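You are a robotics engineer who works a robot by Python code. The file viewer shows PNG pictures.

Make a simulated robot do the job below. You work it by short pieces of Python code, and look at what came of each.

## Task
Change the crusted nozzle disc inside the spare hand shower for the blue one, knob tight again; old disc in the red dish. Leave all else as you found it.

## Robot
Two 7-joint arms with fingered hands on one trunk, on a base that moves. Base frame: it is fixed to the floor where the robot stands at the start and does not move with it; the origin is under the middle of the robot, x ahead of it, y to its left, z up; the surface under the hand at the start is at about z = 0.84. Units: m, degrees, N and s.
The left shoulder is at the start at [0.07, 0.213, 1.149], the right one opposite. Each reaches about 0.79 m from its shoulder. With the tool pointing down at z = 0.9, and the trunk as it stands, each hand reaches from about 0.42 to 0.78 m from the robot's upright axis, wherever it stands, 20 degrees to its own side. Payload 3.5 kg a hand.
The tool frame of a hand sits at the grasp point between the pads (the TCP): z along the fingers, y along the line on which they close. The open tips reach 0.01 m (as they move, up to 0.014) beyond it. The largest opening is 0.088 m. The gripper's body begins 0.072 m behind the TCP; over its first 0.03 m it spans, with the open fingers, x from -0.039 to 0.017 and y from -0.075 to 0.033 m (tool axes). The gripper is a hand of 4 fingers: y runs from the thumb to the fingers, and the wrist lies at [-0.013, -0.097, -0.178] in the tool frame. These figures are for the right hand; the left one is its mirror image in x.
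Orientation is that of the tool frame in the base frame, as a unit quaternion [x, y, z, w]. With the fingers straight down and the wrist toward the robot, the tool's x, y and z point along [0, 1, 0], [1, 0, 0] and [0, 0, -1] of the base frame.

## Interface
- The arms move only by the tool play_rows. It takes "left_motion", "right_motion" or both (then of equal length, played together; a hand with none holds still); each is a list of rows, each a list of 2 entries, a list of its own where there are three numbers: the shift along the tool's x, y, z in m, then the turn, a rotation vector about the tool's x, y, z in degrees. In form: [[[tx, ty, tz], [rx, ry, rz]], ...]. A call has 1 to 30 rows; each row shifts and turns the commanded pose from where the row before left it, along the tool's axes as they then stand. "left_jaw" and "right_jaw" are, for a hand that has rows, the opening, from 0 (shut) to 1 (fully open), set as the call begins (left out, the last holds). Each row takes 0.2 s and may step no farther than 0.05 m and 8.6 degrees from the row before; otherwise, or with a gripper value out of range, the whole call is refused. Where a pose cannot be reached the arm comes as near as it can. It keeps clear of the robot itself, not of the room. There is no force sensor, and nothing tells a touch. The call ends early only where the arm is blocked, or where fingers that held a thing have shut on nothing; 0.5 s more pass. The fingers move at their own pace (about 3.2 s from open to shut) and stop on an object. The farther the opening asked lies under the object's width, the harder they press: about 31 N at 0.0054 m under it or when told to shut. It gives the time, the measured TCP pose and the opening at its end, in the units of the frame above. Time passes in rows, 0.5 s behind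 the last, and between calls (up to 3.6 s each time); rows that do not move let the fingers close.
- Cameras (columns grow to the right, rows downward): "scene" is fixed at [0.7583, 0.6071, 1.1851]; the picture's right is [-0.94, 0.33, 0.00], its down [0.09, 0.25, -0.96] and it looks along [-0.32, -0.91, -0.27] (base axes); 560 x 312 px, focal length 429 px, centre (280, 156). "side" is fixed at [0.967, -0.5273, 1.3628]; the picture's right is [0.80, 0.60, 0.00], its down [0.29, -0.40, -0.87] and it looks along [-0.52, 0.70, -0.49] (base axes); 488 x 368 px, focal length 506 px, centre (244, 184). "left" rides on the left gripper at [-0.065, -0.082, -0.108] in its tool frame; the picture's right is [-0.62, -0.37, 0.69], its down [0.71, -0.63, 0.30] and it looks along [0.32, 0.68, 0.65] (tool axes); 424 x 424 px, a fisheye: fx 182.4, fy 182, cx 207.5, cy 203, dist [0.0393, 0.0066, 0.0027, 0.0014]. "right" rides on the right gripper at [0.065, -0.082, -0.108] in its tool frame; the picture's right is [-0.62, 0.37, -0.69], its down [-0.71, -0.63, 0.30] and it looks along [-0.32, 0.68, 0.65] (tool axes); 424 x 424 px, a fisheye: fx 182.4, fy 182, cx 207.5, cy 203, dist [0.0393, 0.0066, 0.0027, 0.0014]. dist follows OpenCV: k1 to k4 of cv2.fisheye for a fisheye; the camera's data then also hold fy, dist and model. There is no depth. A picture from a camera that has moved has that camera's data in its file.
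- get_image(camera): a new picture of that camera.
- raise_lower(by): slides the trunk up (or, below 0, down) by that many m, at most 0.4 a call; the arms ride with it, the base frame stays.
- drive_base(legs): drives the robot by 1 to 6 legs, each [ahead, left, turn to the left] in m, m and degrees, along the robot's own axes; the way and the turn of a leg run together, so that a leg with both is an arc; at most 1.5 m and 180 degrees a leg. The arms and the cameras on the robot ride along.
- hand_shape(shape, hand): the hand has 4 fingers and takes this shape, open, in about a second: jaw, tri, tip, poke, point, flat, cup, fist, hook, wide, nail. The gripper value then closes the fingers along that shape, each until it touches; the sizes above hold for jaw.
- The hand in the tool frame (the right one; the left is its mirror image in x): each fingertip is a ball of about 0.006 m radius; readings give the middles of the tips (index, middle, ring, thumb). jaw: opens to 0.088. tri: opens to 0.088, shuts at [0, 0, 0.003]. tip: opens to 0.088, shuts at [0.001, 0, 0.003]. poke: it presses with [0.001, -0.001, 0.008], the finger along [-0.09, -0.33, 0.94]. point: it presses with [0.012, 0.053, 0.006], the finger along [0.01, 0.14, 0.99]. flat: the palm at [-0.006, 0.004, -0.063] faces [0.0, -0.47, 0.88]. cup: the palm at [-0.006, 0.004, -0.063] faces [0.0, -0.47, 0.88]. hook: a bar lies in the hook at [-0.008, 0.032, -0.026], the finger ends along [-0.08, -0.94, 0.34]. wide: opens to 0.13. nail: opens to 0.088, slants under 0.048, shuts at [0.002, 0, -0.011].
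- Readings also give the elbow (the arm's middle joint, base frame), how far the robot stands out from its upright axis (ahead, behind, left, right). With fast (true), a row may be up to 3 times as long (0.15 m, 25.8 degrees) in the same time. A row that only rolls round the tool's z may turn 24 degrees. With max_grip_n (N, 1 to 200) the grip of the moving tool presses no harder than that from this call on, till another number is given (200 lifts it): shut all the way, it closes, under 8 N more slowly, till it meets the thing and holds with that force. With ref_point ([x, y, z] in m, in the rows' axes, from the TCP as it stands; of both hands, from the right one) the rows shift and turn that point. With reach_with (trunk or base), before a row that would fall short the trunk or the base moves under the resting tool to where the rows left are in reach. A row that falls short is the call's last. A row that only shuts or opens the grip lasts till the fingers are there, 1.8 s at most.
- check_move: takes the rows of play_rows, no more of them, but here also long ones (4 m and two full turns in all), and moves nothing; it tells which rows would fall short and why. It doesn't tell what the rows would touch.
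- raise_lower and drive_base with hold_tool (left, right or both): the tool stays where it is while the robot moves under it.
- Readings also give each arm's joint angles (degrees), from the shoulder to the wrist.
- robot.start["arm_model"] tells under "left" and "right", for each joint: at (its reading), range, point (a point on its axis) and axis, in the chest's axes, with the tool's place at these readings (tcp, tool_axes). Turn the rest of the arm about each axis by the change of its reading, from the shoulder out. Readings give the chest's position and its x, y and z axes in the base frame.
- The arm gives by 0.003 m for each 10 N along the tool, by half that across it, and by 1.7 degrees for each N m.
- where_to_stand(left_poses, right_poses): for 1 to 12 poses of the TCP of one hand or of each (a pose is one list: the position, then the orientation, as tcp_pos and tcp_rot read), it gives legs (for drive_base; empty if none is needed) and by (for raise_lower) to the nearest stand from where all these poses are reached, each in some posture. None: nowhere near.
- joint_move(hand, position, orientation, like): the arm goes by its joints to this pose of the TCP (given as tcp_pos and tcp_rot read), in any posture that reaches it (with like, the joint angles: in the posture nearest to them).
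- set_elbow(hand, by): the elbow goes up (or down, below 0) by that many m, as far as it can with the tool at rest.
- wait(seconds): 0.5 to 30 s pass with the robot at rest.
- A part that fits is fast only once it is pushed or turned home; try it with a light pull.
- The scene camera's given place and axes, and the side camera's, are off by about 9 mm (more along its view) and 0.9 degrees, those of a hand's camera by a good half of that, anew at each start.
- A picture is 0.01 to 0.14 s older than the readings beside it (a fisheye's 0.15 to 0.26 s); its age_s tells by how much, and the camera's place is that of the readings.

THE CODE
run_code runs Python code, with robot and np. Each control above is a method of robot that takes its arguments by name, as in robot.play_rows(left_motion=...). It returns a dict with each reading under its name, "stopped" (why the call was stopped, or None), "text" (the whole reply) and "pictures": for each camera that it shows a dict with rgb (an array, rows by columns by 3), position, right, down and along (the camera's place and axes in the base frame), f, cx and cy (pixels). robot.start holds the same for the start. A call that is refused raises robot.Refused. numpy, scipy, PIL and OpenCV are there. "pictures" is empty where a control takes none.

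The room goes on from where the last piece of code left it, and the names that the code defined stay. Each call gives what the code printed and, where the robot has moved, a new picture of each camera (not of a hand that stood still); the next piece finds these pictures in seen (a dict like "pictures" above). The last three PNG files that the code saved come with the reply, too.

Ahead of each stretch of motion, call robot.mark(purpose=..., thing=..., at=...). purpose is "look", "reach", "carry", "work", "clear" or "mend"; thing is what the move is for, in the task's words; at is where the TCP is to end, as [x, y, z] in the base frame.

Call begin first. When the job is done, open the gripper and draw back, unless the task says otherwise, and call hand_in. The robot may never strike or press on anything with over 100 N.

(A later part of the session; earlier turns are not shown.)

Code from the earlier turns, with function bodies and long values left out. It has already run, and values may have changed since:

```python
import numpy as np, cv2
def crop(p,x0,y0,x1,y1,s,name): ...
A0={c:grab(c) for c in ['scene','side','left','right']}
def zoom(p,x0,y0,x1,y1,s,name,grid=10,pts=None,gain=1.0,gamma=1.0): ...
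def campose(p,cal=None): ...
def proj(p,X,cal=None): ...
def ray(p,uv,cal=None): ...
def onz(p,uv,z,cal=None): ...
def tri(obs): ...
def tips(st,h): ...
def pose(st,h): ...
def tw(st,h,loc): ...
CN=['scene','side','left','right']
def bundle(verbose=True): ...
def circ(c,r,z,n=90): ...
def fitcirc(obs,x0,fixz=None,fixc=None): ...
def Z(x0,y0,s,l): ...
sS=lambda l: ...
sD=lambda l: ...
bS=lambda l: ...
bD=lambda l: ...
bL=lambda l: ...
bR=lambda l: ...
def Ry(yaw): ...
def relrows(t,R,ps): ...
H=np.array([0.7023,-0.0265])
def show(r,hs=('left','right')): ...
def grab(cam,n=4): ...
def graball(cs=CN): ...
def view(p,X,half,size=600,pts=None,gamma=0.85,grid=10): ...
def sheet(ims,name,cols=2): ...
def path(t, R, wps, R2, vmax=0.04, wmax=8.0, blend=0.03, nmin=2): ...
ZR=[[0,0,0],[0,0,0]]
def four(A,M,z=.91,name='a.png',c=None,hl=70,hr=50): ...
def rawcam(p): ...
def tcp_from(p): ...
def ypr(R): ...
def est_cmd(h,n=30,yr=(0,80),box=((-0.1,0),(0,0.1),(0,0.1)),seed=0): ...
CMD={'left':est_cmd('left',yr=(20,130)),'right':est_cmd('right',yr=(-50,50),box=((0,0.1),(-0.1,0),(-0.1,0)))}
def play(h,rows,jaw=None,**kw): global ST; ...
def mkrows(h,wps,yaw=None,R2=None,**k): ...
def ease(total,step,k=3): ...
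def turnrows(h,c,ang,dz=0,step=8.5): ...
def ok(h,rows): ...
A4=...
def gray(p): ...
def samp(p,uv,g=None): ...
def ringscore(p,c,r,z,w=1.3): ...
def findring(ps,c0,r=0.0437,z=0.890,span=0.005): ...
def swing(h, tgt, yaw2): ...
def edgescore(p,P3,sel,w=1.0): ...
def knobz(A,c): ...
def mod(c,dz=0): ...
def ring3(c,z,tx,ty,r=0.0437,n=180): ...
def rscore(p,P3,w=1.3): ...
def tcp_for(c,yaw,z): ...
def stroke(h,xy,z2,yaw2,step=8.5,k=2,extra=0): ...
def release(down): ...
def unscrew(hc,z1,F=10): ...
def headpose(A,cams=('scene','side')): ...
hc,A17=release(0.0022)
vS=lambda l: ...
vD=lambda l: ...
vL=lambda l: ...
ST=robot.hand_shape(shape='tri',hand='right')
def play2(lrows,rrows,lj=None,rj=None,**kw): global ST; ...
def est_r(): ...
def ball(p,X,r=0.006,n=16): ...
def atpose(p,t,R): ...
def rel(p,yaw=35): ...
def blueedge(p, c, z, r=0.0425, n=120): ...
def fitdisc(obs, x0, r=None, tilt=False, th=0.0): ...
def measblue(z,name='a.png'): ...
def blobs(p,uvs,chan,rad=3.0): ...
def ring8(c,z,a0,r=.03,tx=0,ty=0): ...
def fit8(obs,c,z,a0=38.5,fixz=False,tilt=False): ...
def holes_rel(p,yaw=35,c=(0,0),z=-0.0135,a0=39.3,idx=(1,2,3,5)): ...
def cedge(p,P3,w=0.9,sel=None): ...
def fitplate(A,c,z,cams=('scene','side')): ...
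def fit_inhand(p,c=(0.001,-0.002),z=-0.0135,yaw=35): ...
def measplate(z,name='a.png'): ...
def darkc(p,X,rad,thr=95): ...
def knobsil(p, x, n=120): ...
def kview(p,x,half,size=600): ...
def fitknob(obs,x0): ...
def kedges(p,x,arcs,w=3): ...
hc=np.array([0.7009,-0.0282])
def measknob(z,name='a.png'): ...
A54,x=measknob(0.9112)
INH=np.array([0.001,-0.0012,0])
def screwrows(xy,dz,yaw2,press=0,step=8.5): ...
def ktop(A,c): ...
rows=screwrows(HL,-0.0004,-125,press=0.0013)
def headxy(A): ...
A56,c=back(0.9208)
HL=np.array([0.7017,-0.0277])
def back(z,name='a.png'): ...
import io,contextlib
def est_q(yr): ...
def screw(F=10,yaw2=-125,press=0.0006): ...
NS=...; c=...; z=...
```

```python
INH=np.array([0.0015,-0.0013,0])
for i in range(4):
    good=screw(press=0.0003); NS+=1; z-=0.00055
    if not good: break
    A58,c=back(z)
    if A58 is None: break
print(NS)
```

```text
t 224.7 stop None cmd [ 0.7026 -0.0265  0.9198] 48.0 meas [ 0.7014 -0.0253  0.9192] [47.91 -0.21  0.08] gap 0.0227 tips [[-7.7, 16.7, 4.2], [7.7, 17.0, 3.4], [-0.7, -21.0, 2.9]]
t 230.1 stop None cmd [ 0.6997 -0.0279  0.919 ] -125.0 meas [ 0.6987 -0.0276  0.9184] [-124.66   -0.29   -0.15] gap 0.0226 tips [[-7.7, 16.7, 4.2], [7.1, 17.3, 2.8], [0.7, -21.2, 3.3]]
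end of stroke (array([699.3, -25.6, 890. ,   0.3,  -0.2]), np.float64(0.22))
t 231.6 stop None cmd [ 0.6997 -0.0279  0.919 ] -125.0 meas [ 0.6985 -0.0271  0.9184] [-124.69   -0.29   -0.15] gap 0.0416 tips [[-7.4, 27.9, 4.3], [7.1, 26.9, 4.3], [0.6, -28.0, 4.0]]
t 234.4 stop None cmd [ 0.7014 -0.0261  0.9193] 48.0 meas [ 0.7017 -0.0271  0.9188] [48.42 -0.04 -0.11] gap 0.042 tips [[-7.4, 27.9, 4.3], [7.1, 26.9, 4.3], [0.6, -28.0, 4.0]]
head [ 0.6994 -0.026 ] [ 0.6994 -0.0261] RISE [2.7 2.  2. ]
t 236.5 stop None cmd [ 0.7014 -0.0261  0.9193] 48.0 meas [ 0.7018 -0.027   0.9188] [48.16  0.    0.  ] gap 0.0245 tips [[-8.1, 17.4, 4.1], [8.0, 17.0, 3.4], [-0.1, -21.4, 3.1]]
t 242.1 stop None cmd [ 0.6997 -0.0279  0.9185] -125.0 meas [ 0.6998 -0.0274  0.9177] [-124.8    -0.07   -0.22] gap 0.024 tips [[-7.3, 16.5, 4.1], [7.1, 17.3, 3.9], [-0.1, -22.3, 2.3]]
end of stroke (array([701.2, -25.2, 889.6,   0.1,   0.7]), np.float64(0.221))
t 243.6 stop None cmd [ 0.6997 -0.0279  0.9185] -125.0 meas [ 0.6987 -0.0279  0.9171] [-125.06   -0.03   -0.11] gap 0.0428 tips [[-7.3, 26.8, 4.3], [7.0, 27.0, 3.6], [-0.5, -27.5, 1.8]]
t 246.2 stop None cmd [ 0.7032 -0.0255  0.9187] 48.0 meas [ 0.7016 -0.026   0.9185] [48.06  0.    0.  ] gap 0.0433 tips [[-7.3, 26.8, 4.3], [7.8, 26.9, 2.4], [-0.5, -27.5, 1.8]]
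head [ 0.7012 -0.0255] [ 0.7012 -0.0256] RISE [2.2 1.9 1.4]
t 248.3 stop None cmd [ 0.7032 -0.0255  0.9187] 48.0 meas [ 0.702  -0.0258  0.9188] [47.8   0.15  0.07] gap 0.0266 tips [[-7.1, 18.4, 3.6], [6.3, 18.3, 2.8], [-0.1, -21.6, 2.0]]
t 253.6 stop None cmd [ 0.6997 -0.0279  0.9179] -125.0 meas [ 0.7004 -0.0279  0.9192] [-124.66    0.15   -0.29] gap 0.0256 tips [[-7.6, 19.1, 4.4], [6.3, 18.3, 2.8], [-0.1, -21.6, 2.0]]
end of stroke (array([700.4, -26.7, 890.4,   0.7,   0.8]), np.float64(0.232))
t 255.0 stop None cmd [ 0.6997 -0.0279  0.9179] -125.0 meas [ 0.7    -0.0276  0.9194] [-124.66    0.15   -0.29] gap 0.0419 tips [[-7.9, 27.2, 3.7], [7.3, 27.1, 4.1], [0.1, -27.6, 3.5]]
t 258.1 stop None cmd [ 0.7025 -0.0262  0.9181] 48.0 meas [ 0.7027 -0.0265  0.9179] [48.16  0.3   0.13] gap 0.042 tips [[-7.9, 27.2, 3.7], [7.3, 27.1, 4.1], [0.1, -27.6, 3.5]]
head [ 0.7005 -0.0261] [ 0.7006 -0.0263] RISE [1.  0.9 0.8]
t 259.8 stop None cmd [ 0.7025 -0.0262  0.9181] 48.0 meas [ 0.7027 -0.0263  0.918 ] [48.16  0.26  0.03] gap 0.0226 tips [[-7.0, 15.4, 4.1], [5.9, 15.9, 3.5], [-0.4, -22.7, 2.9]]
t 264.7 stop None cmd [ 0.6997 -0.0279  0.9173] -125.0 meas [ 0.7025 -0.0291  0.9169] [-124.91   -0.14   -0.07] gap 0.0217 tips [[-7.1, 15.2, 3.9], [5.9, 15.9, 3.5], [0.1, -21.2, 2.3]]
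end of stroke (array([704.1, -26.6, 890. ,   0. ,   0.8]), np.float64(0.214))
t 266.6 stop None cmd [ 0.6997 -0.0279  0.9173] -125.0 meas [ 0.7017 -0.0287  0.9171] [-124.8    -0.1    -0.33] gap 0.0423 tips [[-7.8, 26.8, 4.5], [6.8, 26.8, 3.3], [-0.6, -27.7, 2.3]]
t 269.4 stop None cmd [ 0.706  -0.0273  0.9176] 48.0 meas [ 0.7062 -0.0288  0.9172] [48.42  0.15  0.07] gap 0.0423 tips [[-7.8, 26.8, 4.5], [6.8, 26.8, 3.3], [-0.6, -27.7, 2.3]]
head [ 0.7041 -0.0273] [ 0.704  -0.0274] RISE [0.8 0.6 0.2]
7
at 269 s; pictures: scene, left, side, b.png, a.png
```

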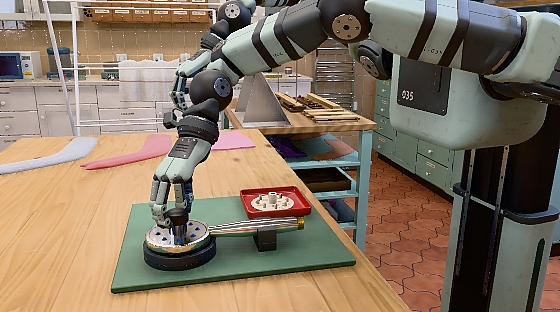

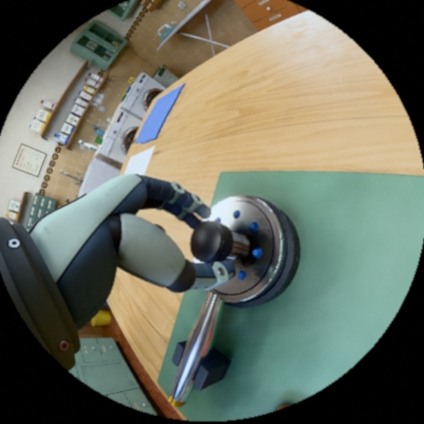

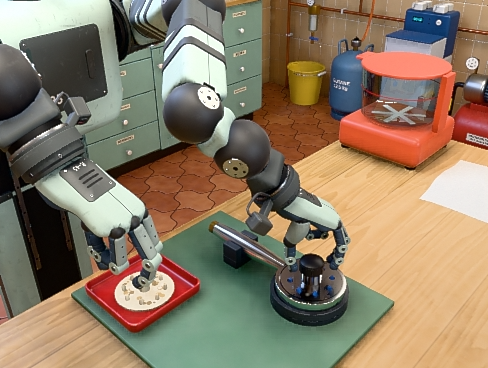

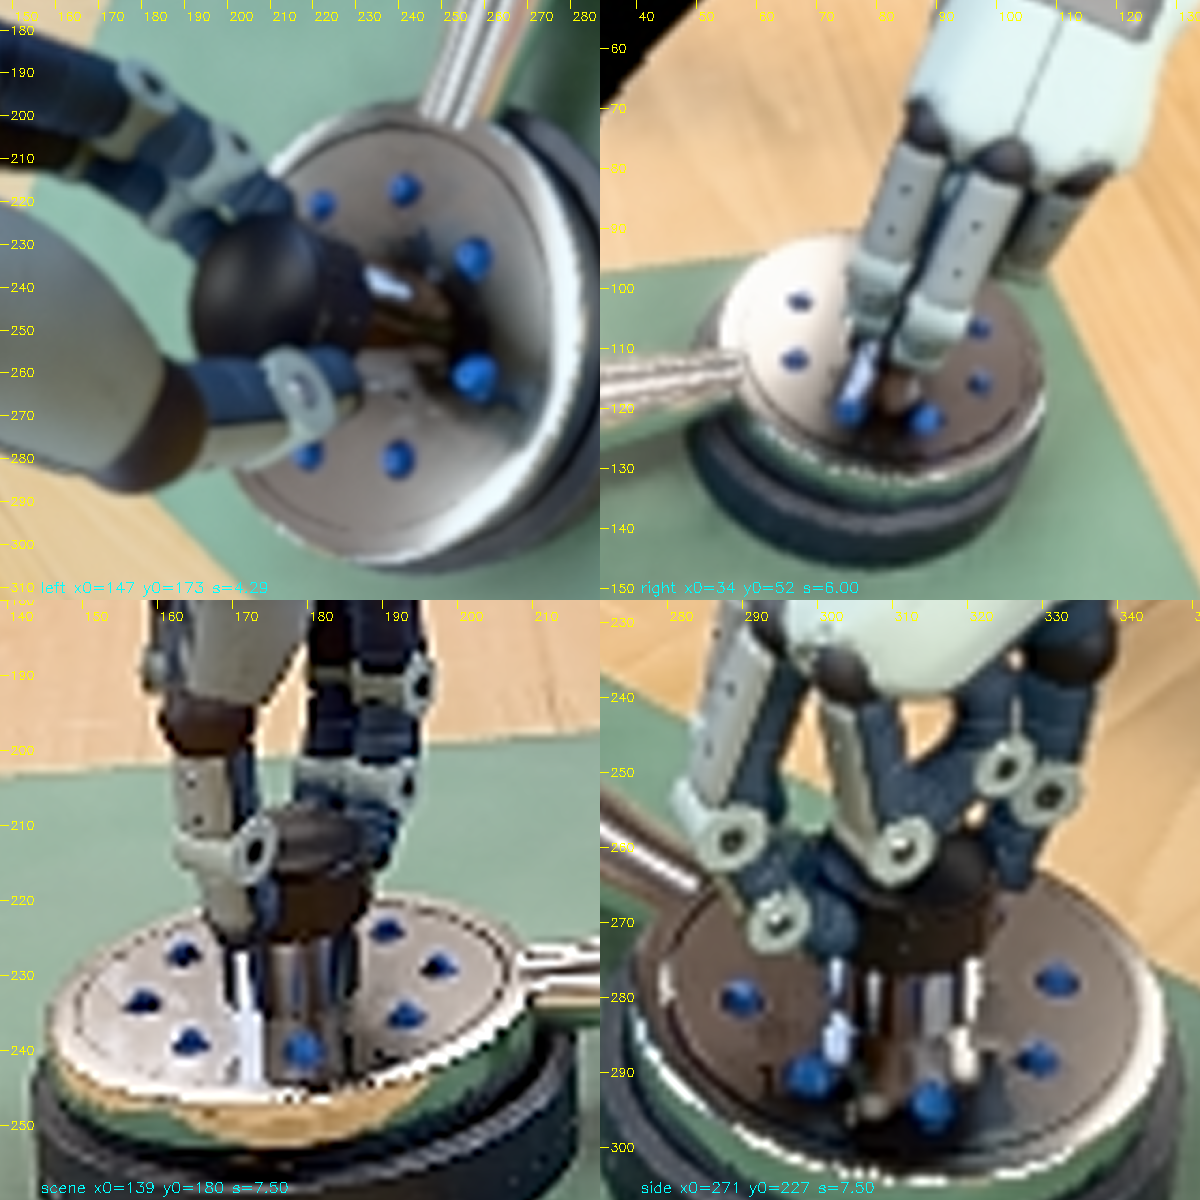

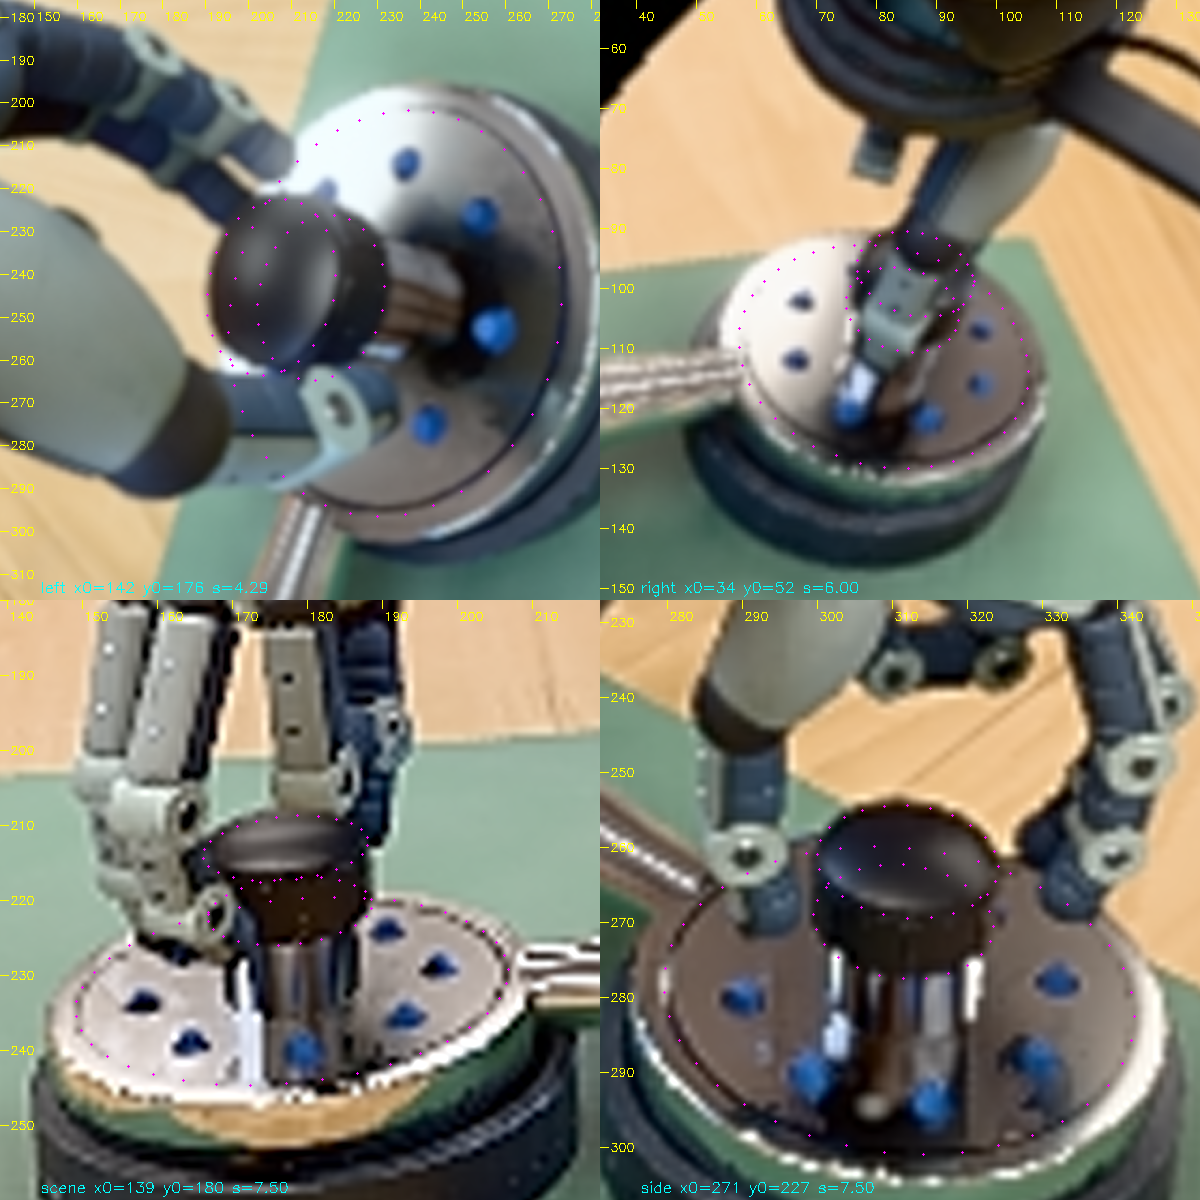

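```python
def brass(A):
    ob=[]
    for cam,(u0,v0) in (('scene',(301,223)),('side',(211,227))):
        a=A[cam]['rgb']; ys,xs=np.mgrid[:a.shape[0],:a.shape[1]]
        w=np.clip((a[...,0]-a[...,2])/(a[...,0]+a[...,2]+20)-0.38,0,0.2)*(np.hypot(xs-u0,ys-v0)<13)*(a[...,1]>0.5*a[...,0])
        ob.append((A[cam],(((xs+.5)*w).sum()/w.sum(),((ys+.5)*w).sum()/w.sum())))
    return np.round(tri(ob)*1000,1)
def truetips(yr):
    b=io.StringIO()
    with contextlib.redirect_stdout(b): e=est_cmd('left',n=16,yr=yr)
    print(' '.join(b.getvalue().split())); return e
print('handle end: start',brass(A0),'after loosening',brass(A4),'now',brass(A58))
HL=np.array([0.7015,-0.0272])
def part(yaw2,name='a.png'):
    y1=ypr(CMD['left'][1])[0]
    rows=screwrows(HL,-0.0006*(y1-yaw2)/173,yaw2,step=8.0)
    if not ok('left',rows): return
    play('left',rows)
    A=graball(); print(headpose(A),'handle end',brass(A)); four(A,None,name=name)
    CMD['left']=truetips((-100-yaw2,20-yaw2)); return A
play('left',[ZR],jaw=0.0,max_grip_n=16)
A59=graball(); print(brass(A59)); CMD['left']=truetips((-130,-20))
robot.mark(purpose='work',thing='knob of the hand shower',at=[*HL,0.917])
A60=part(-70)
```

```text
handle end: start [503.9  -5.3 884.6] after loosening [501.7  -5.8 884.1] now [506.3  -4.4 885.7]
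t 271.5 stop None cmd [ 0.706  -0.0273  0.9176] 48.0 meas [ 0.706  -0.0292  0.9167] [48.27  0.15  0.07] gap 0.0235 tips [[-7.4, 16.4, 3.3], [8.2, 17.9, 2.9], [0.0, -20.5, 2.0]]
[505.8  -5.2 884.9]
left 16 [ 0.706 -0.0272 0.9174] [47.97 -0.07 0.02] rms 0.9051474710062832 [[-0.0072 0.016 0.0031] [ 0.0079 0.018 0.0029] [ 0.0209 -0.006 -0.054 ] [-0.0001 -0.0199 0.0018]]
t 275.8 stop None cmd [ 0.7005 -0.0289  0.917 ] -70.0 meas [ 0.6999 -0.0296  0.9169] [-69.85   0.13  -0.09] gap 0.0224 tips [[-8.1, 15.7, 3.8], [8.0, 16.8, 2.9], [1.2, -21.2, 2.9]]
(array([701.7, -26.9, 890.1,   0.4,   0.8]), np.float64(0.224)) handle end [503.9  -3.7 884.7]
left 16 [ 0.7006 -0.0295 0.9176] [-69.87 -0.07 -0.06] rms 0.8688920863481178 [[-0.0079 0.0159 0.0032] [ 0.0081 0.017 0.003 ] [ 0.0212 -0.003 -0.055 ] [ 0.0012 -0.0209 0.003 ]]
at 276 s; pictures: scene, left, side, a.png
```

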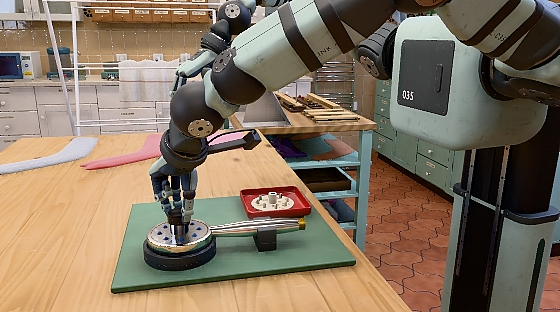

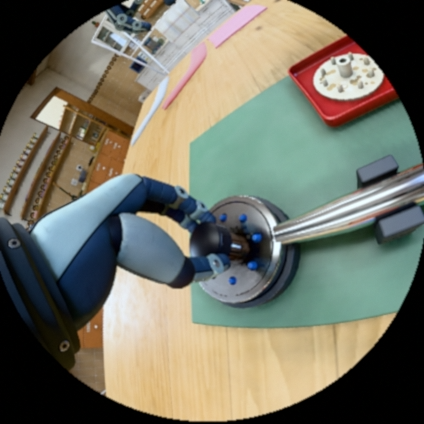

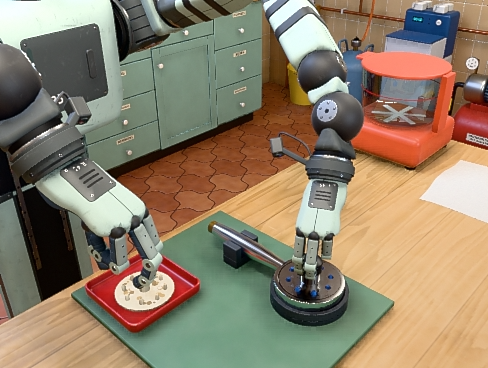

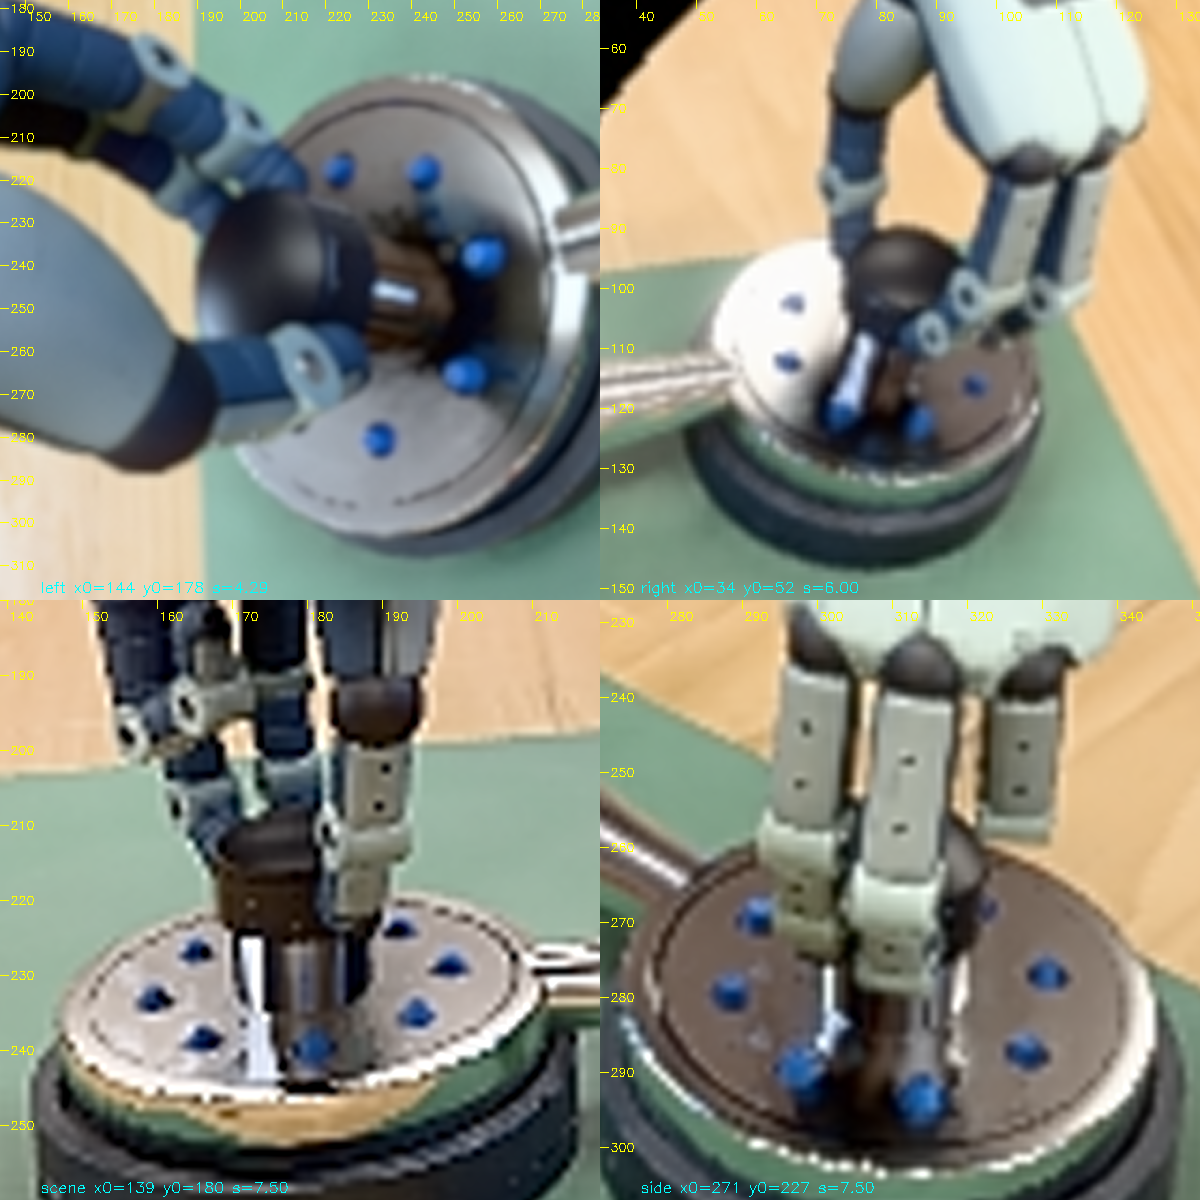

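```python
A61=part(-125)
```

```text
t 278.5 stop None cmd [ 0.6995 -0.0274  0.9175] -125.0 meas [ 0.6997 -0.0255  0.9176] [-124.8     0.08   -0.14] gap 0.0216 tips [[-6.7, 16.2, 3.2], [6.8, 17.1, 2.9], [1.2, -21.2, 2.9]]
(array([702. , -26.2, 891.2,   0.7,  -0.3]), np.float64(0.224)) handle end [504.3  -4.8 881.9]
left 16 [ 0.6995 -0.0271 0.9174] [-125.02 0.21 -0. ] rms 0.9112875928009753 [[-0.0071 0.016 0.0029] [ 0.0069 0.017 0.003 ] [ 0.0211 -0.003 -0.055 ] [ 0.0009 -0.021 0.003 ]]
at 279 s; pictures: scene, left, side, a.png
```

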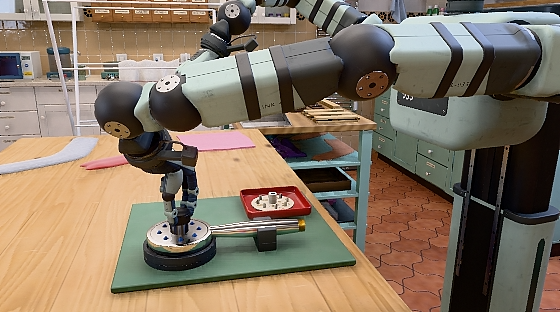

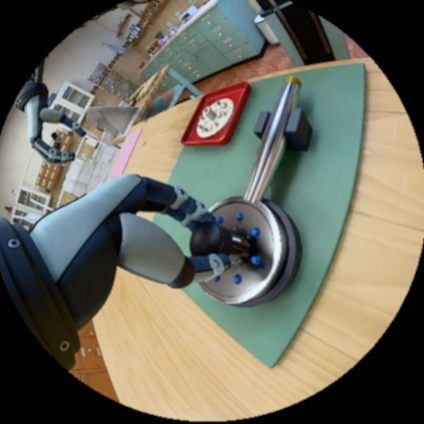

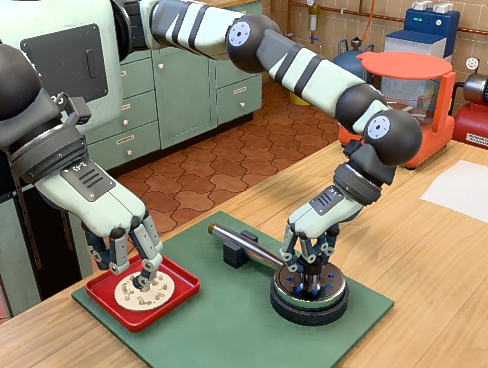

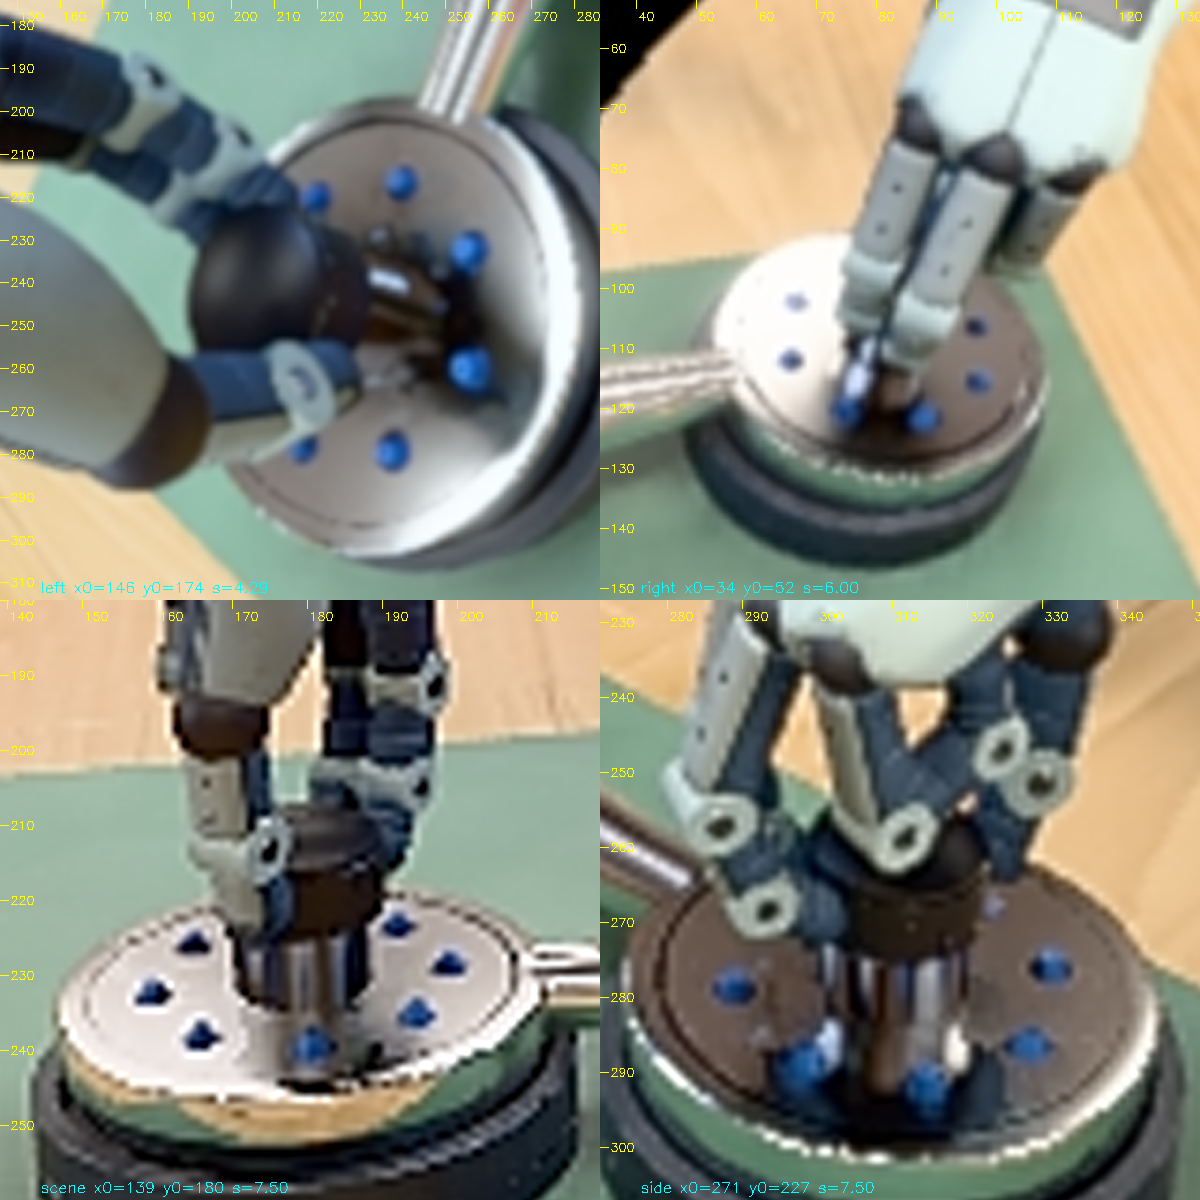

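```python
A62,c=back(0.9172)
print(headpose(A62),brass(A62))
sheet([view(A[k],[*cc,.907],22,400) for k in ('scene','side') for A,cc in ((A0,(.7024,-.0264)),(A58,(.704,-.0274)),(A62,c))],'b.png',3)
```

```text
t 280.0 stop None cmd [ 0.6995 -0.0271  0.9174] -125.02 meas [ 0.6994 -0.0252  0.9181] [-124.66    0.08   -0.14] gap 0.042 tips [[-8.3, 27.4, 4.1], [7.6, 28.7, 4.1], [0.9, -28.4, 2.9]]
t 282.6 stop None cmd [ 0.704  -0.0265  0.9172] 48.0 meas [ 0.7019 -0.0251  0.9176] [47.8   0.08  0.21] gap 0.042 tips [[-8.3, 27.4, 4.1], [7.6, 28.7, 4.1], [0.9, -28.4, 2.9]]
head [ 0.702  -0.0264] [ 0.702  -0.0264] RISE [ 0.4 -0.4 -0.4]
(array([702.1, -25.6, 890. ,   0.1,   0.8]), np.float64(0.212)) [503.6  -5.3 884.4]
at 283 s; pictures: scene, left, side, a.png, b.png
```

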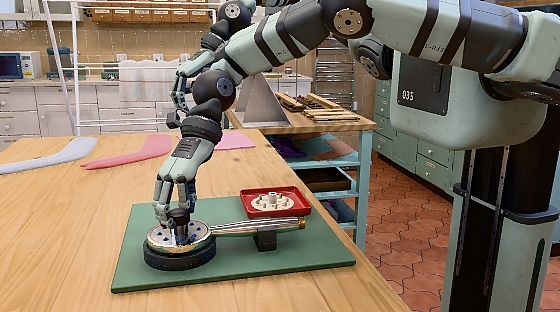

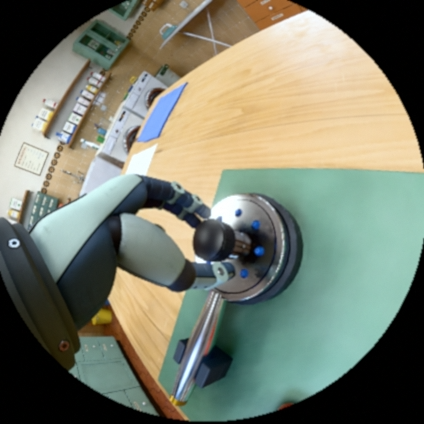

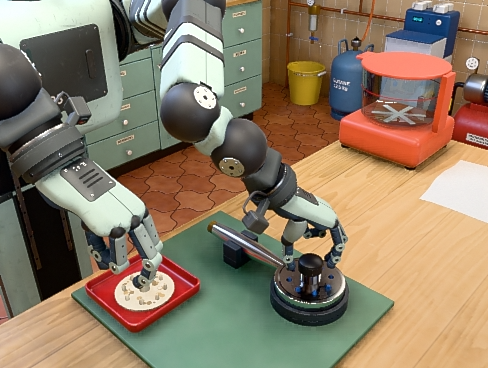

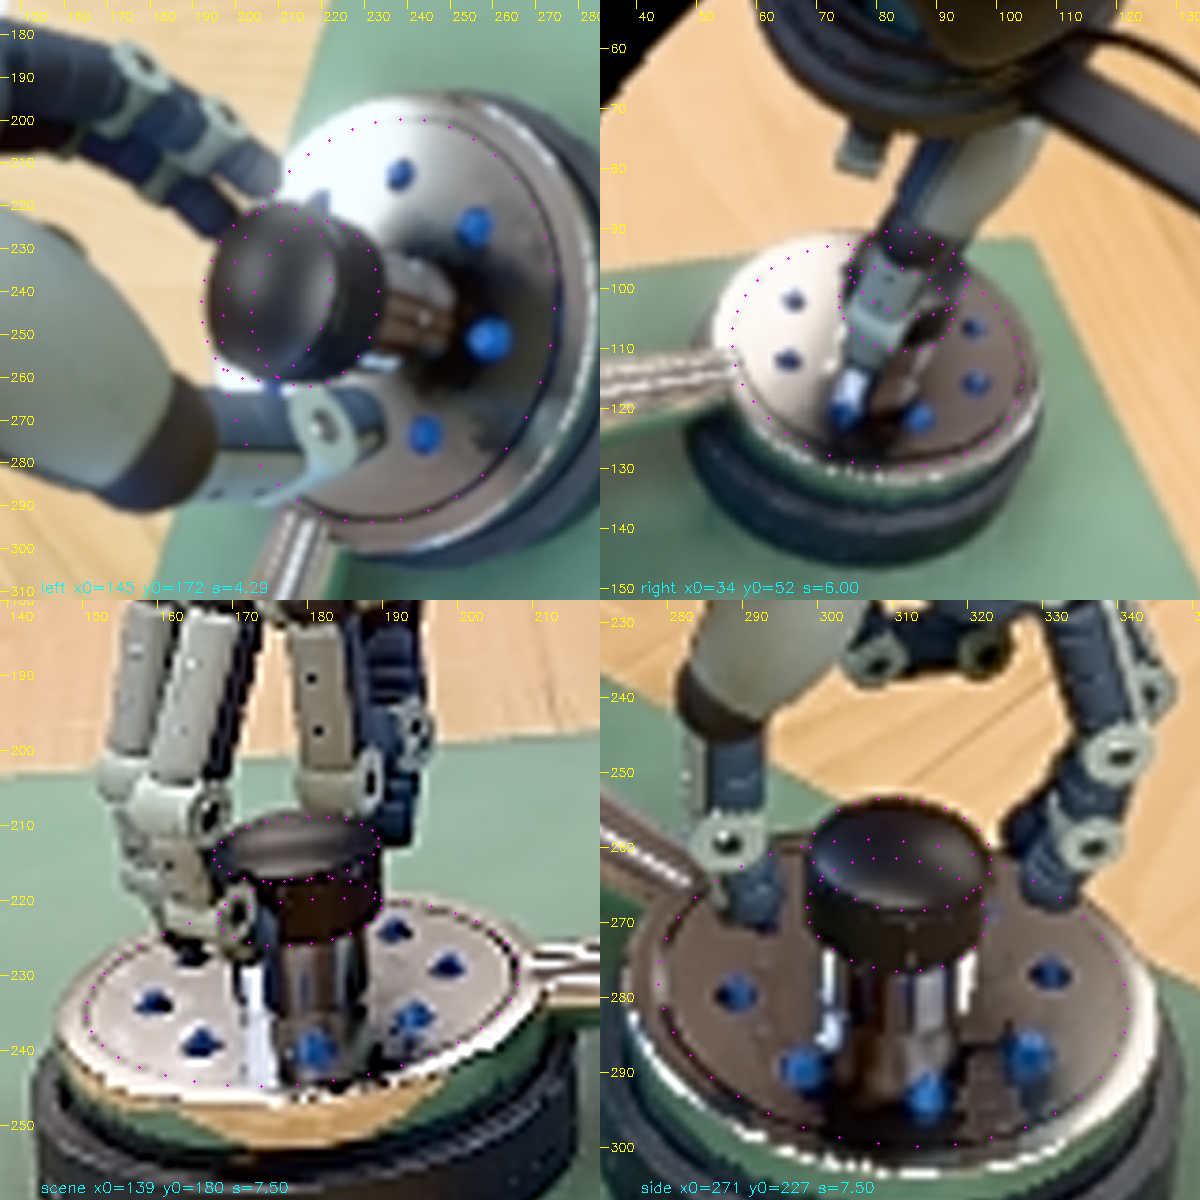

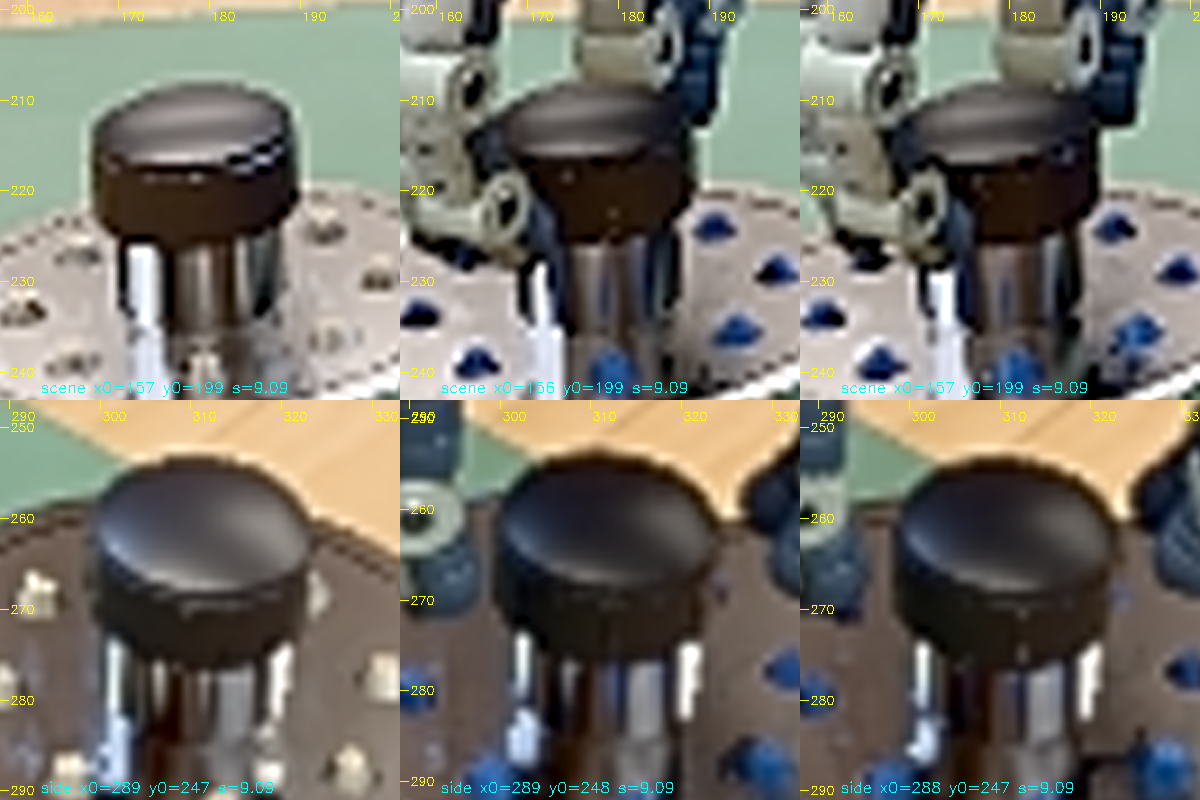

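```python
HL=np.array([0.7020,-0.0268])
def part(yaw2,name='a.png',press=0):
    y1=ypr(CMD['left'][1])[0]
    rows=screwrows(HL,-0.0006*(y1-yaw2)/173,yaw2,step=6.0,press=press)
    if not ok('left',rows): return
    play('left',rows)
    A=graball(); print(headpose(A),'handle end',brass(A)); four(A,None,name=name)
    CMD['left']=truetips((-100-yaw2,20-yaw2)); return A
def fingers(As,name='b.png'): sheet([zoom(A['left'],175,195,245,285,5.5,None) for A in As],name,3)
play('left',[ZR],jaw=0.0,max_grip_n=25)
A63=graball(); print(headpose(A63),brass(A63)); CMD['left']=truetips((-130,-20))
robot.mark(purpose='work',thing='knob of the hand shower',at=[*HL,0.916])
A64=part(3,press=0.0006)
fingers([A63,A64])
```

```text
t 284.7 stop None cmd [ 0.704  -0.0265  0.9172] 48.0 meas [ 0.7032 -0.0262  0.9174] [48.06  0.08  0.21] gap 0.0201 tips [[-8.1, 17.7, 3.6], [7.8, 16.8, 3.6], [0.9, -21.3, 1.4]]
(array([702.6, -25.5, 890.1,   0.2,   0.9]), np.float64(0.19)) [504.6  -4.4 886. ]
left 16 [ 0.7039 -0.0266 0.9169] [48.04 0.12 0.07] rms 0.9206652131428331 [[-0.0079 0.0172 0.0037] [ 0.0071 0.0169 0.0027] [ 0.0209 -0.0051 -0.0534] [ 0.0011 -0.021 0.0018]]
t 286.9 stop None cmd [ 0.7034 -0.0282  0.9162] 3.0 meas [ 0.7018 -0.029   0.9181] [ 2.92 -0.25  0.24] gap 0.0208 tips [[-6.9, 17.1, 4.2], [7.0, 17.1, 3.0], [0.2, -20.0, 1.8]]
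(array([703.1, -28. , 889.9,   0.3,   1. ]), np.float64(0.215)) handle end [505.6  -4.3 885.1]
left 16 [ 0.7032 -0.0282 0.9166] [ 2.94 -0.19 0.11] rms 0.9209547089846236 [[-0.007 0.0172 0.0039] [ 0.0079 0.0162 0.003 ] [ 0.0211 -0.0039 -0.055 ] [-0. -0.0199 0.0021]]
at 287 s; pictures: scene, left, side, a.png, b.png
```

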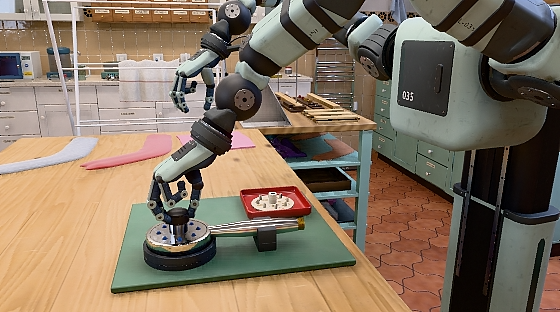

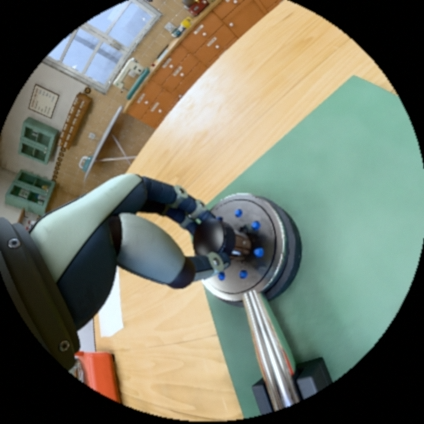

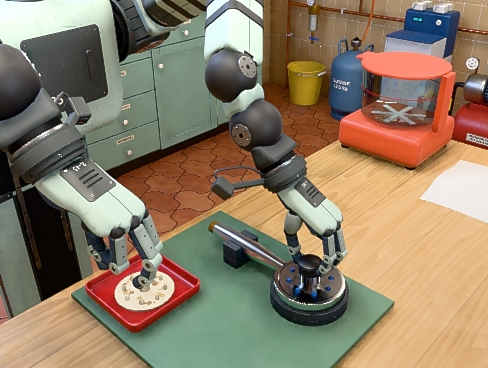

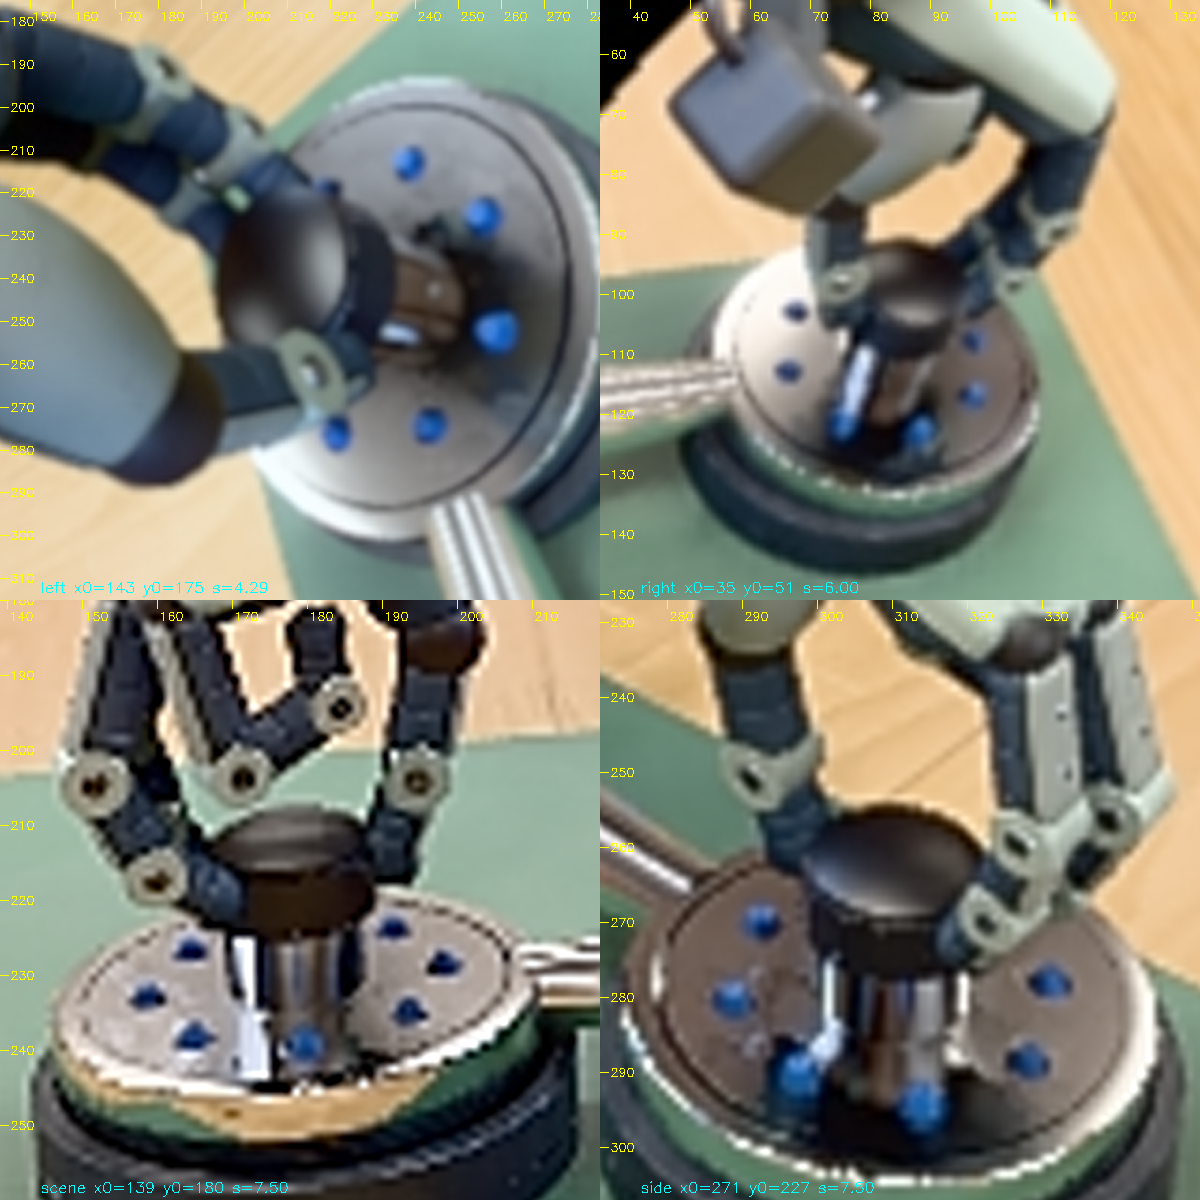

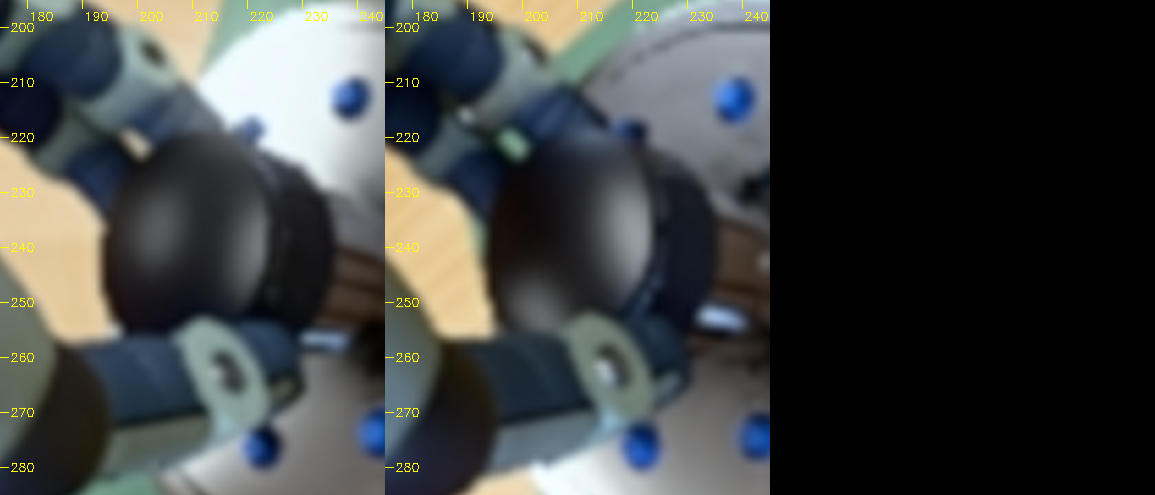

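```python
A65=part(-32,press=0.0003)
fingers([A63,A64,A65])
```

```text
t 288.7 stop None cmd [ 0.7023 -0.0288  0.9161] -32.0 meas [ 0.702  -0.027   0.9169] [-31.95  -0.09  -0.31] gap 0.0209 tips [[-7.3, 17.3, 3.0], [8.6, 16.2, 2.3], [0.9, -20.0, 2.0]]
(array([701.2, -28.1, 889.6,   0.2,   0.4]), np.float64(0.193)) handle end [503.8  -4.4 885.2]
left 16 [ 0.7023 -0.0287 0.9163] [-31.96 0.02 -0.12] rms 0.8743738309960594 [[-0.007 0.017 0.0031] [ 0.0089 0.0161 0.003 ] [ 0.0208 -0.0041 -0.0551] [ 0.001 -0.02 0.0018]]
at 289 s; pictures: scene, left, side, a.png, b.png
```

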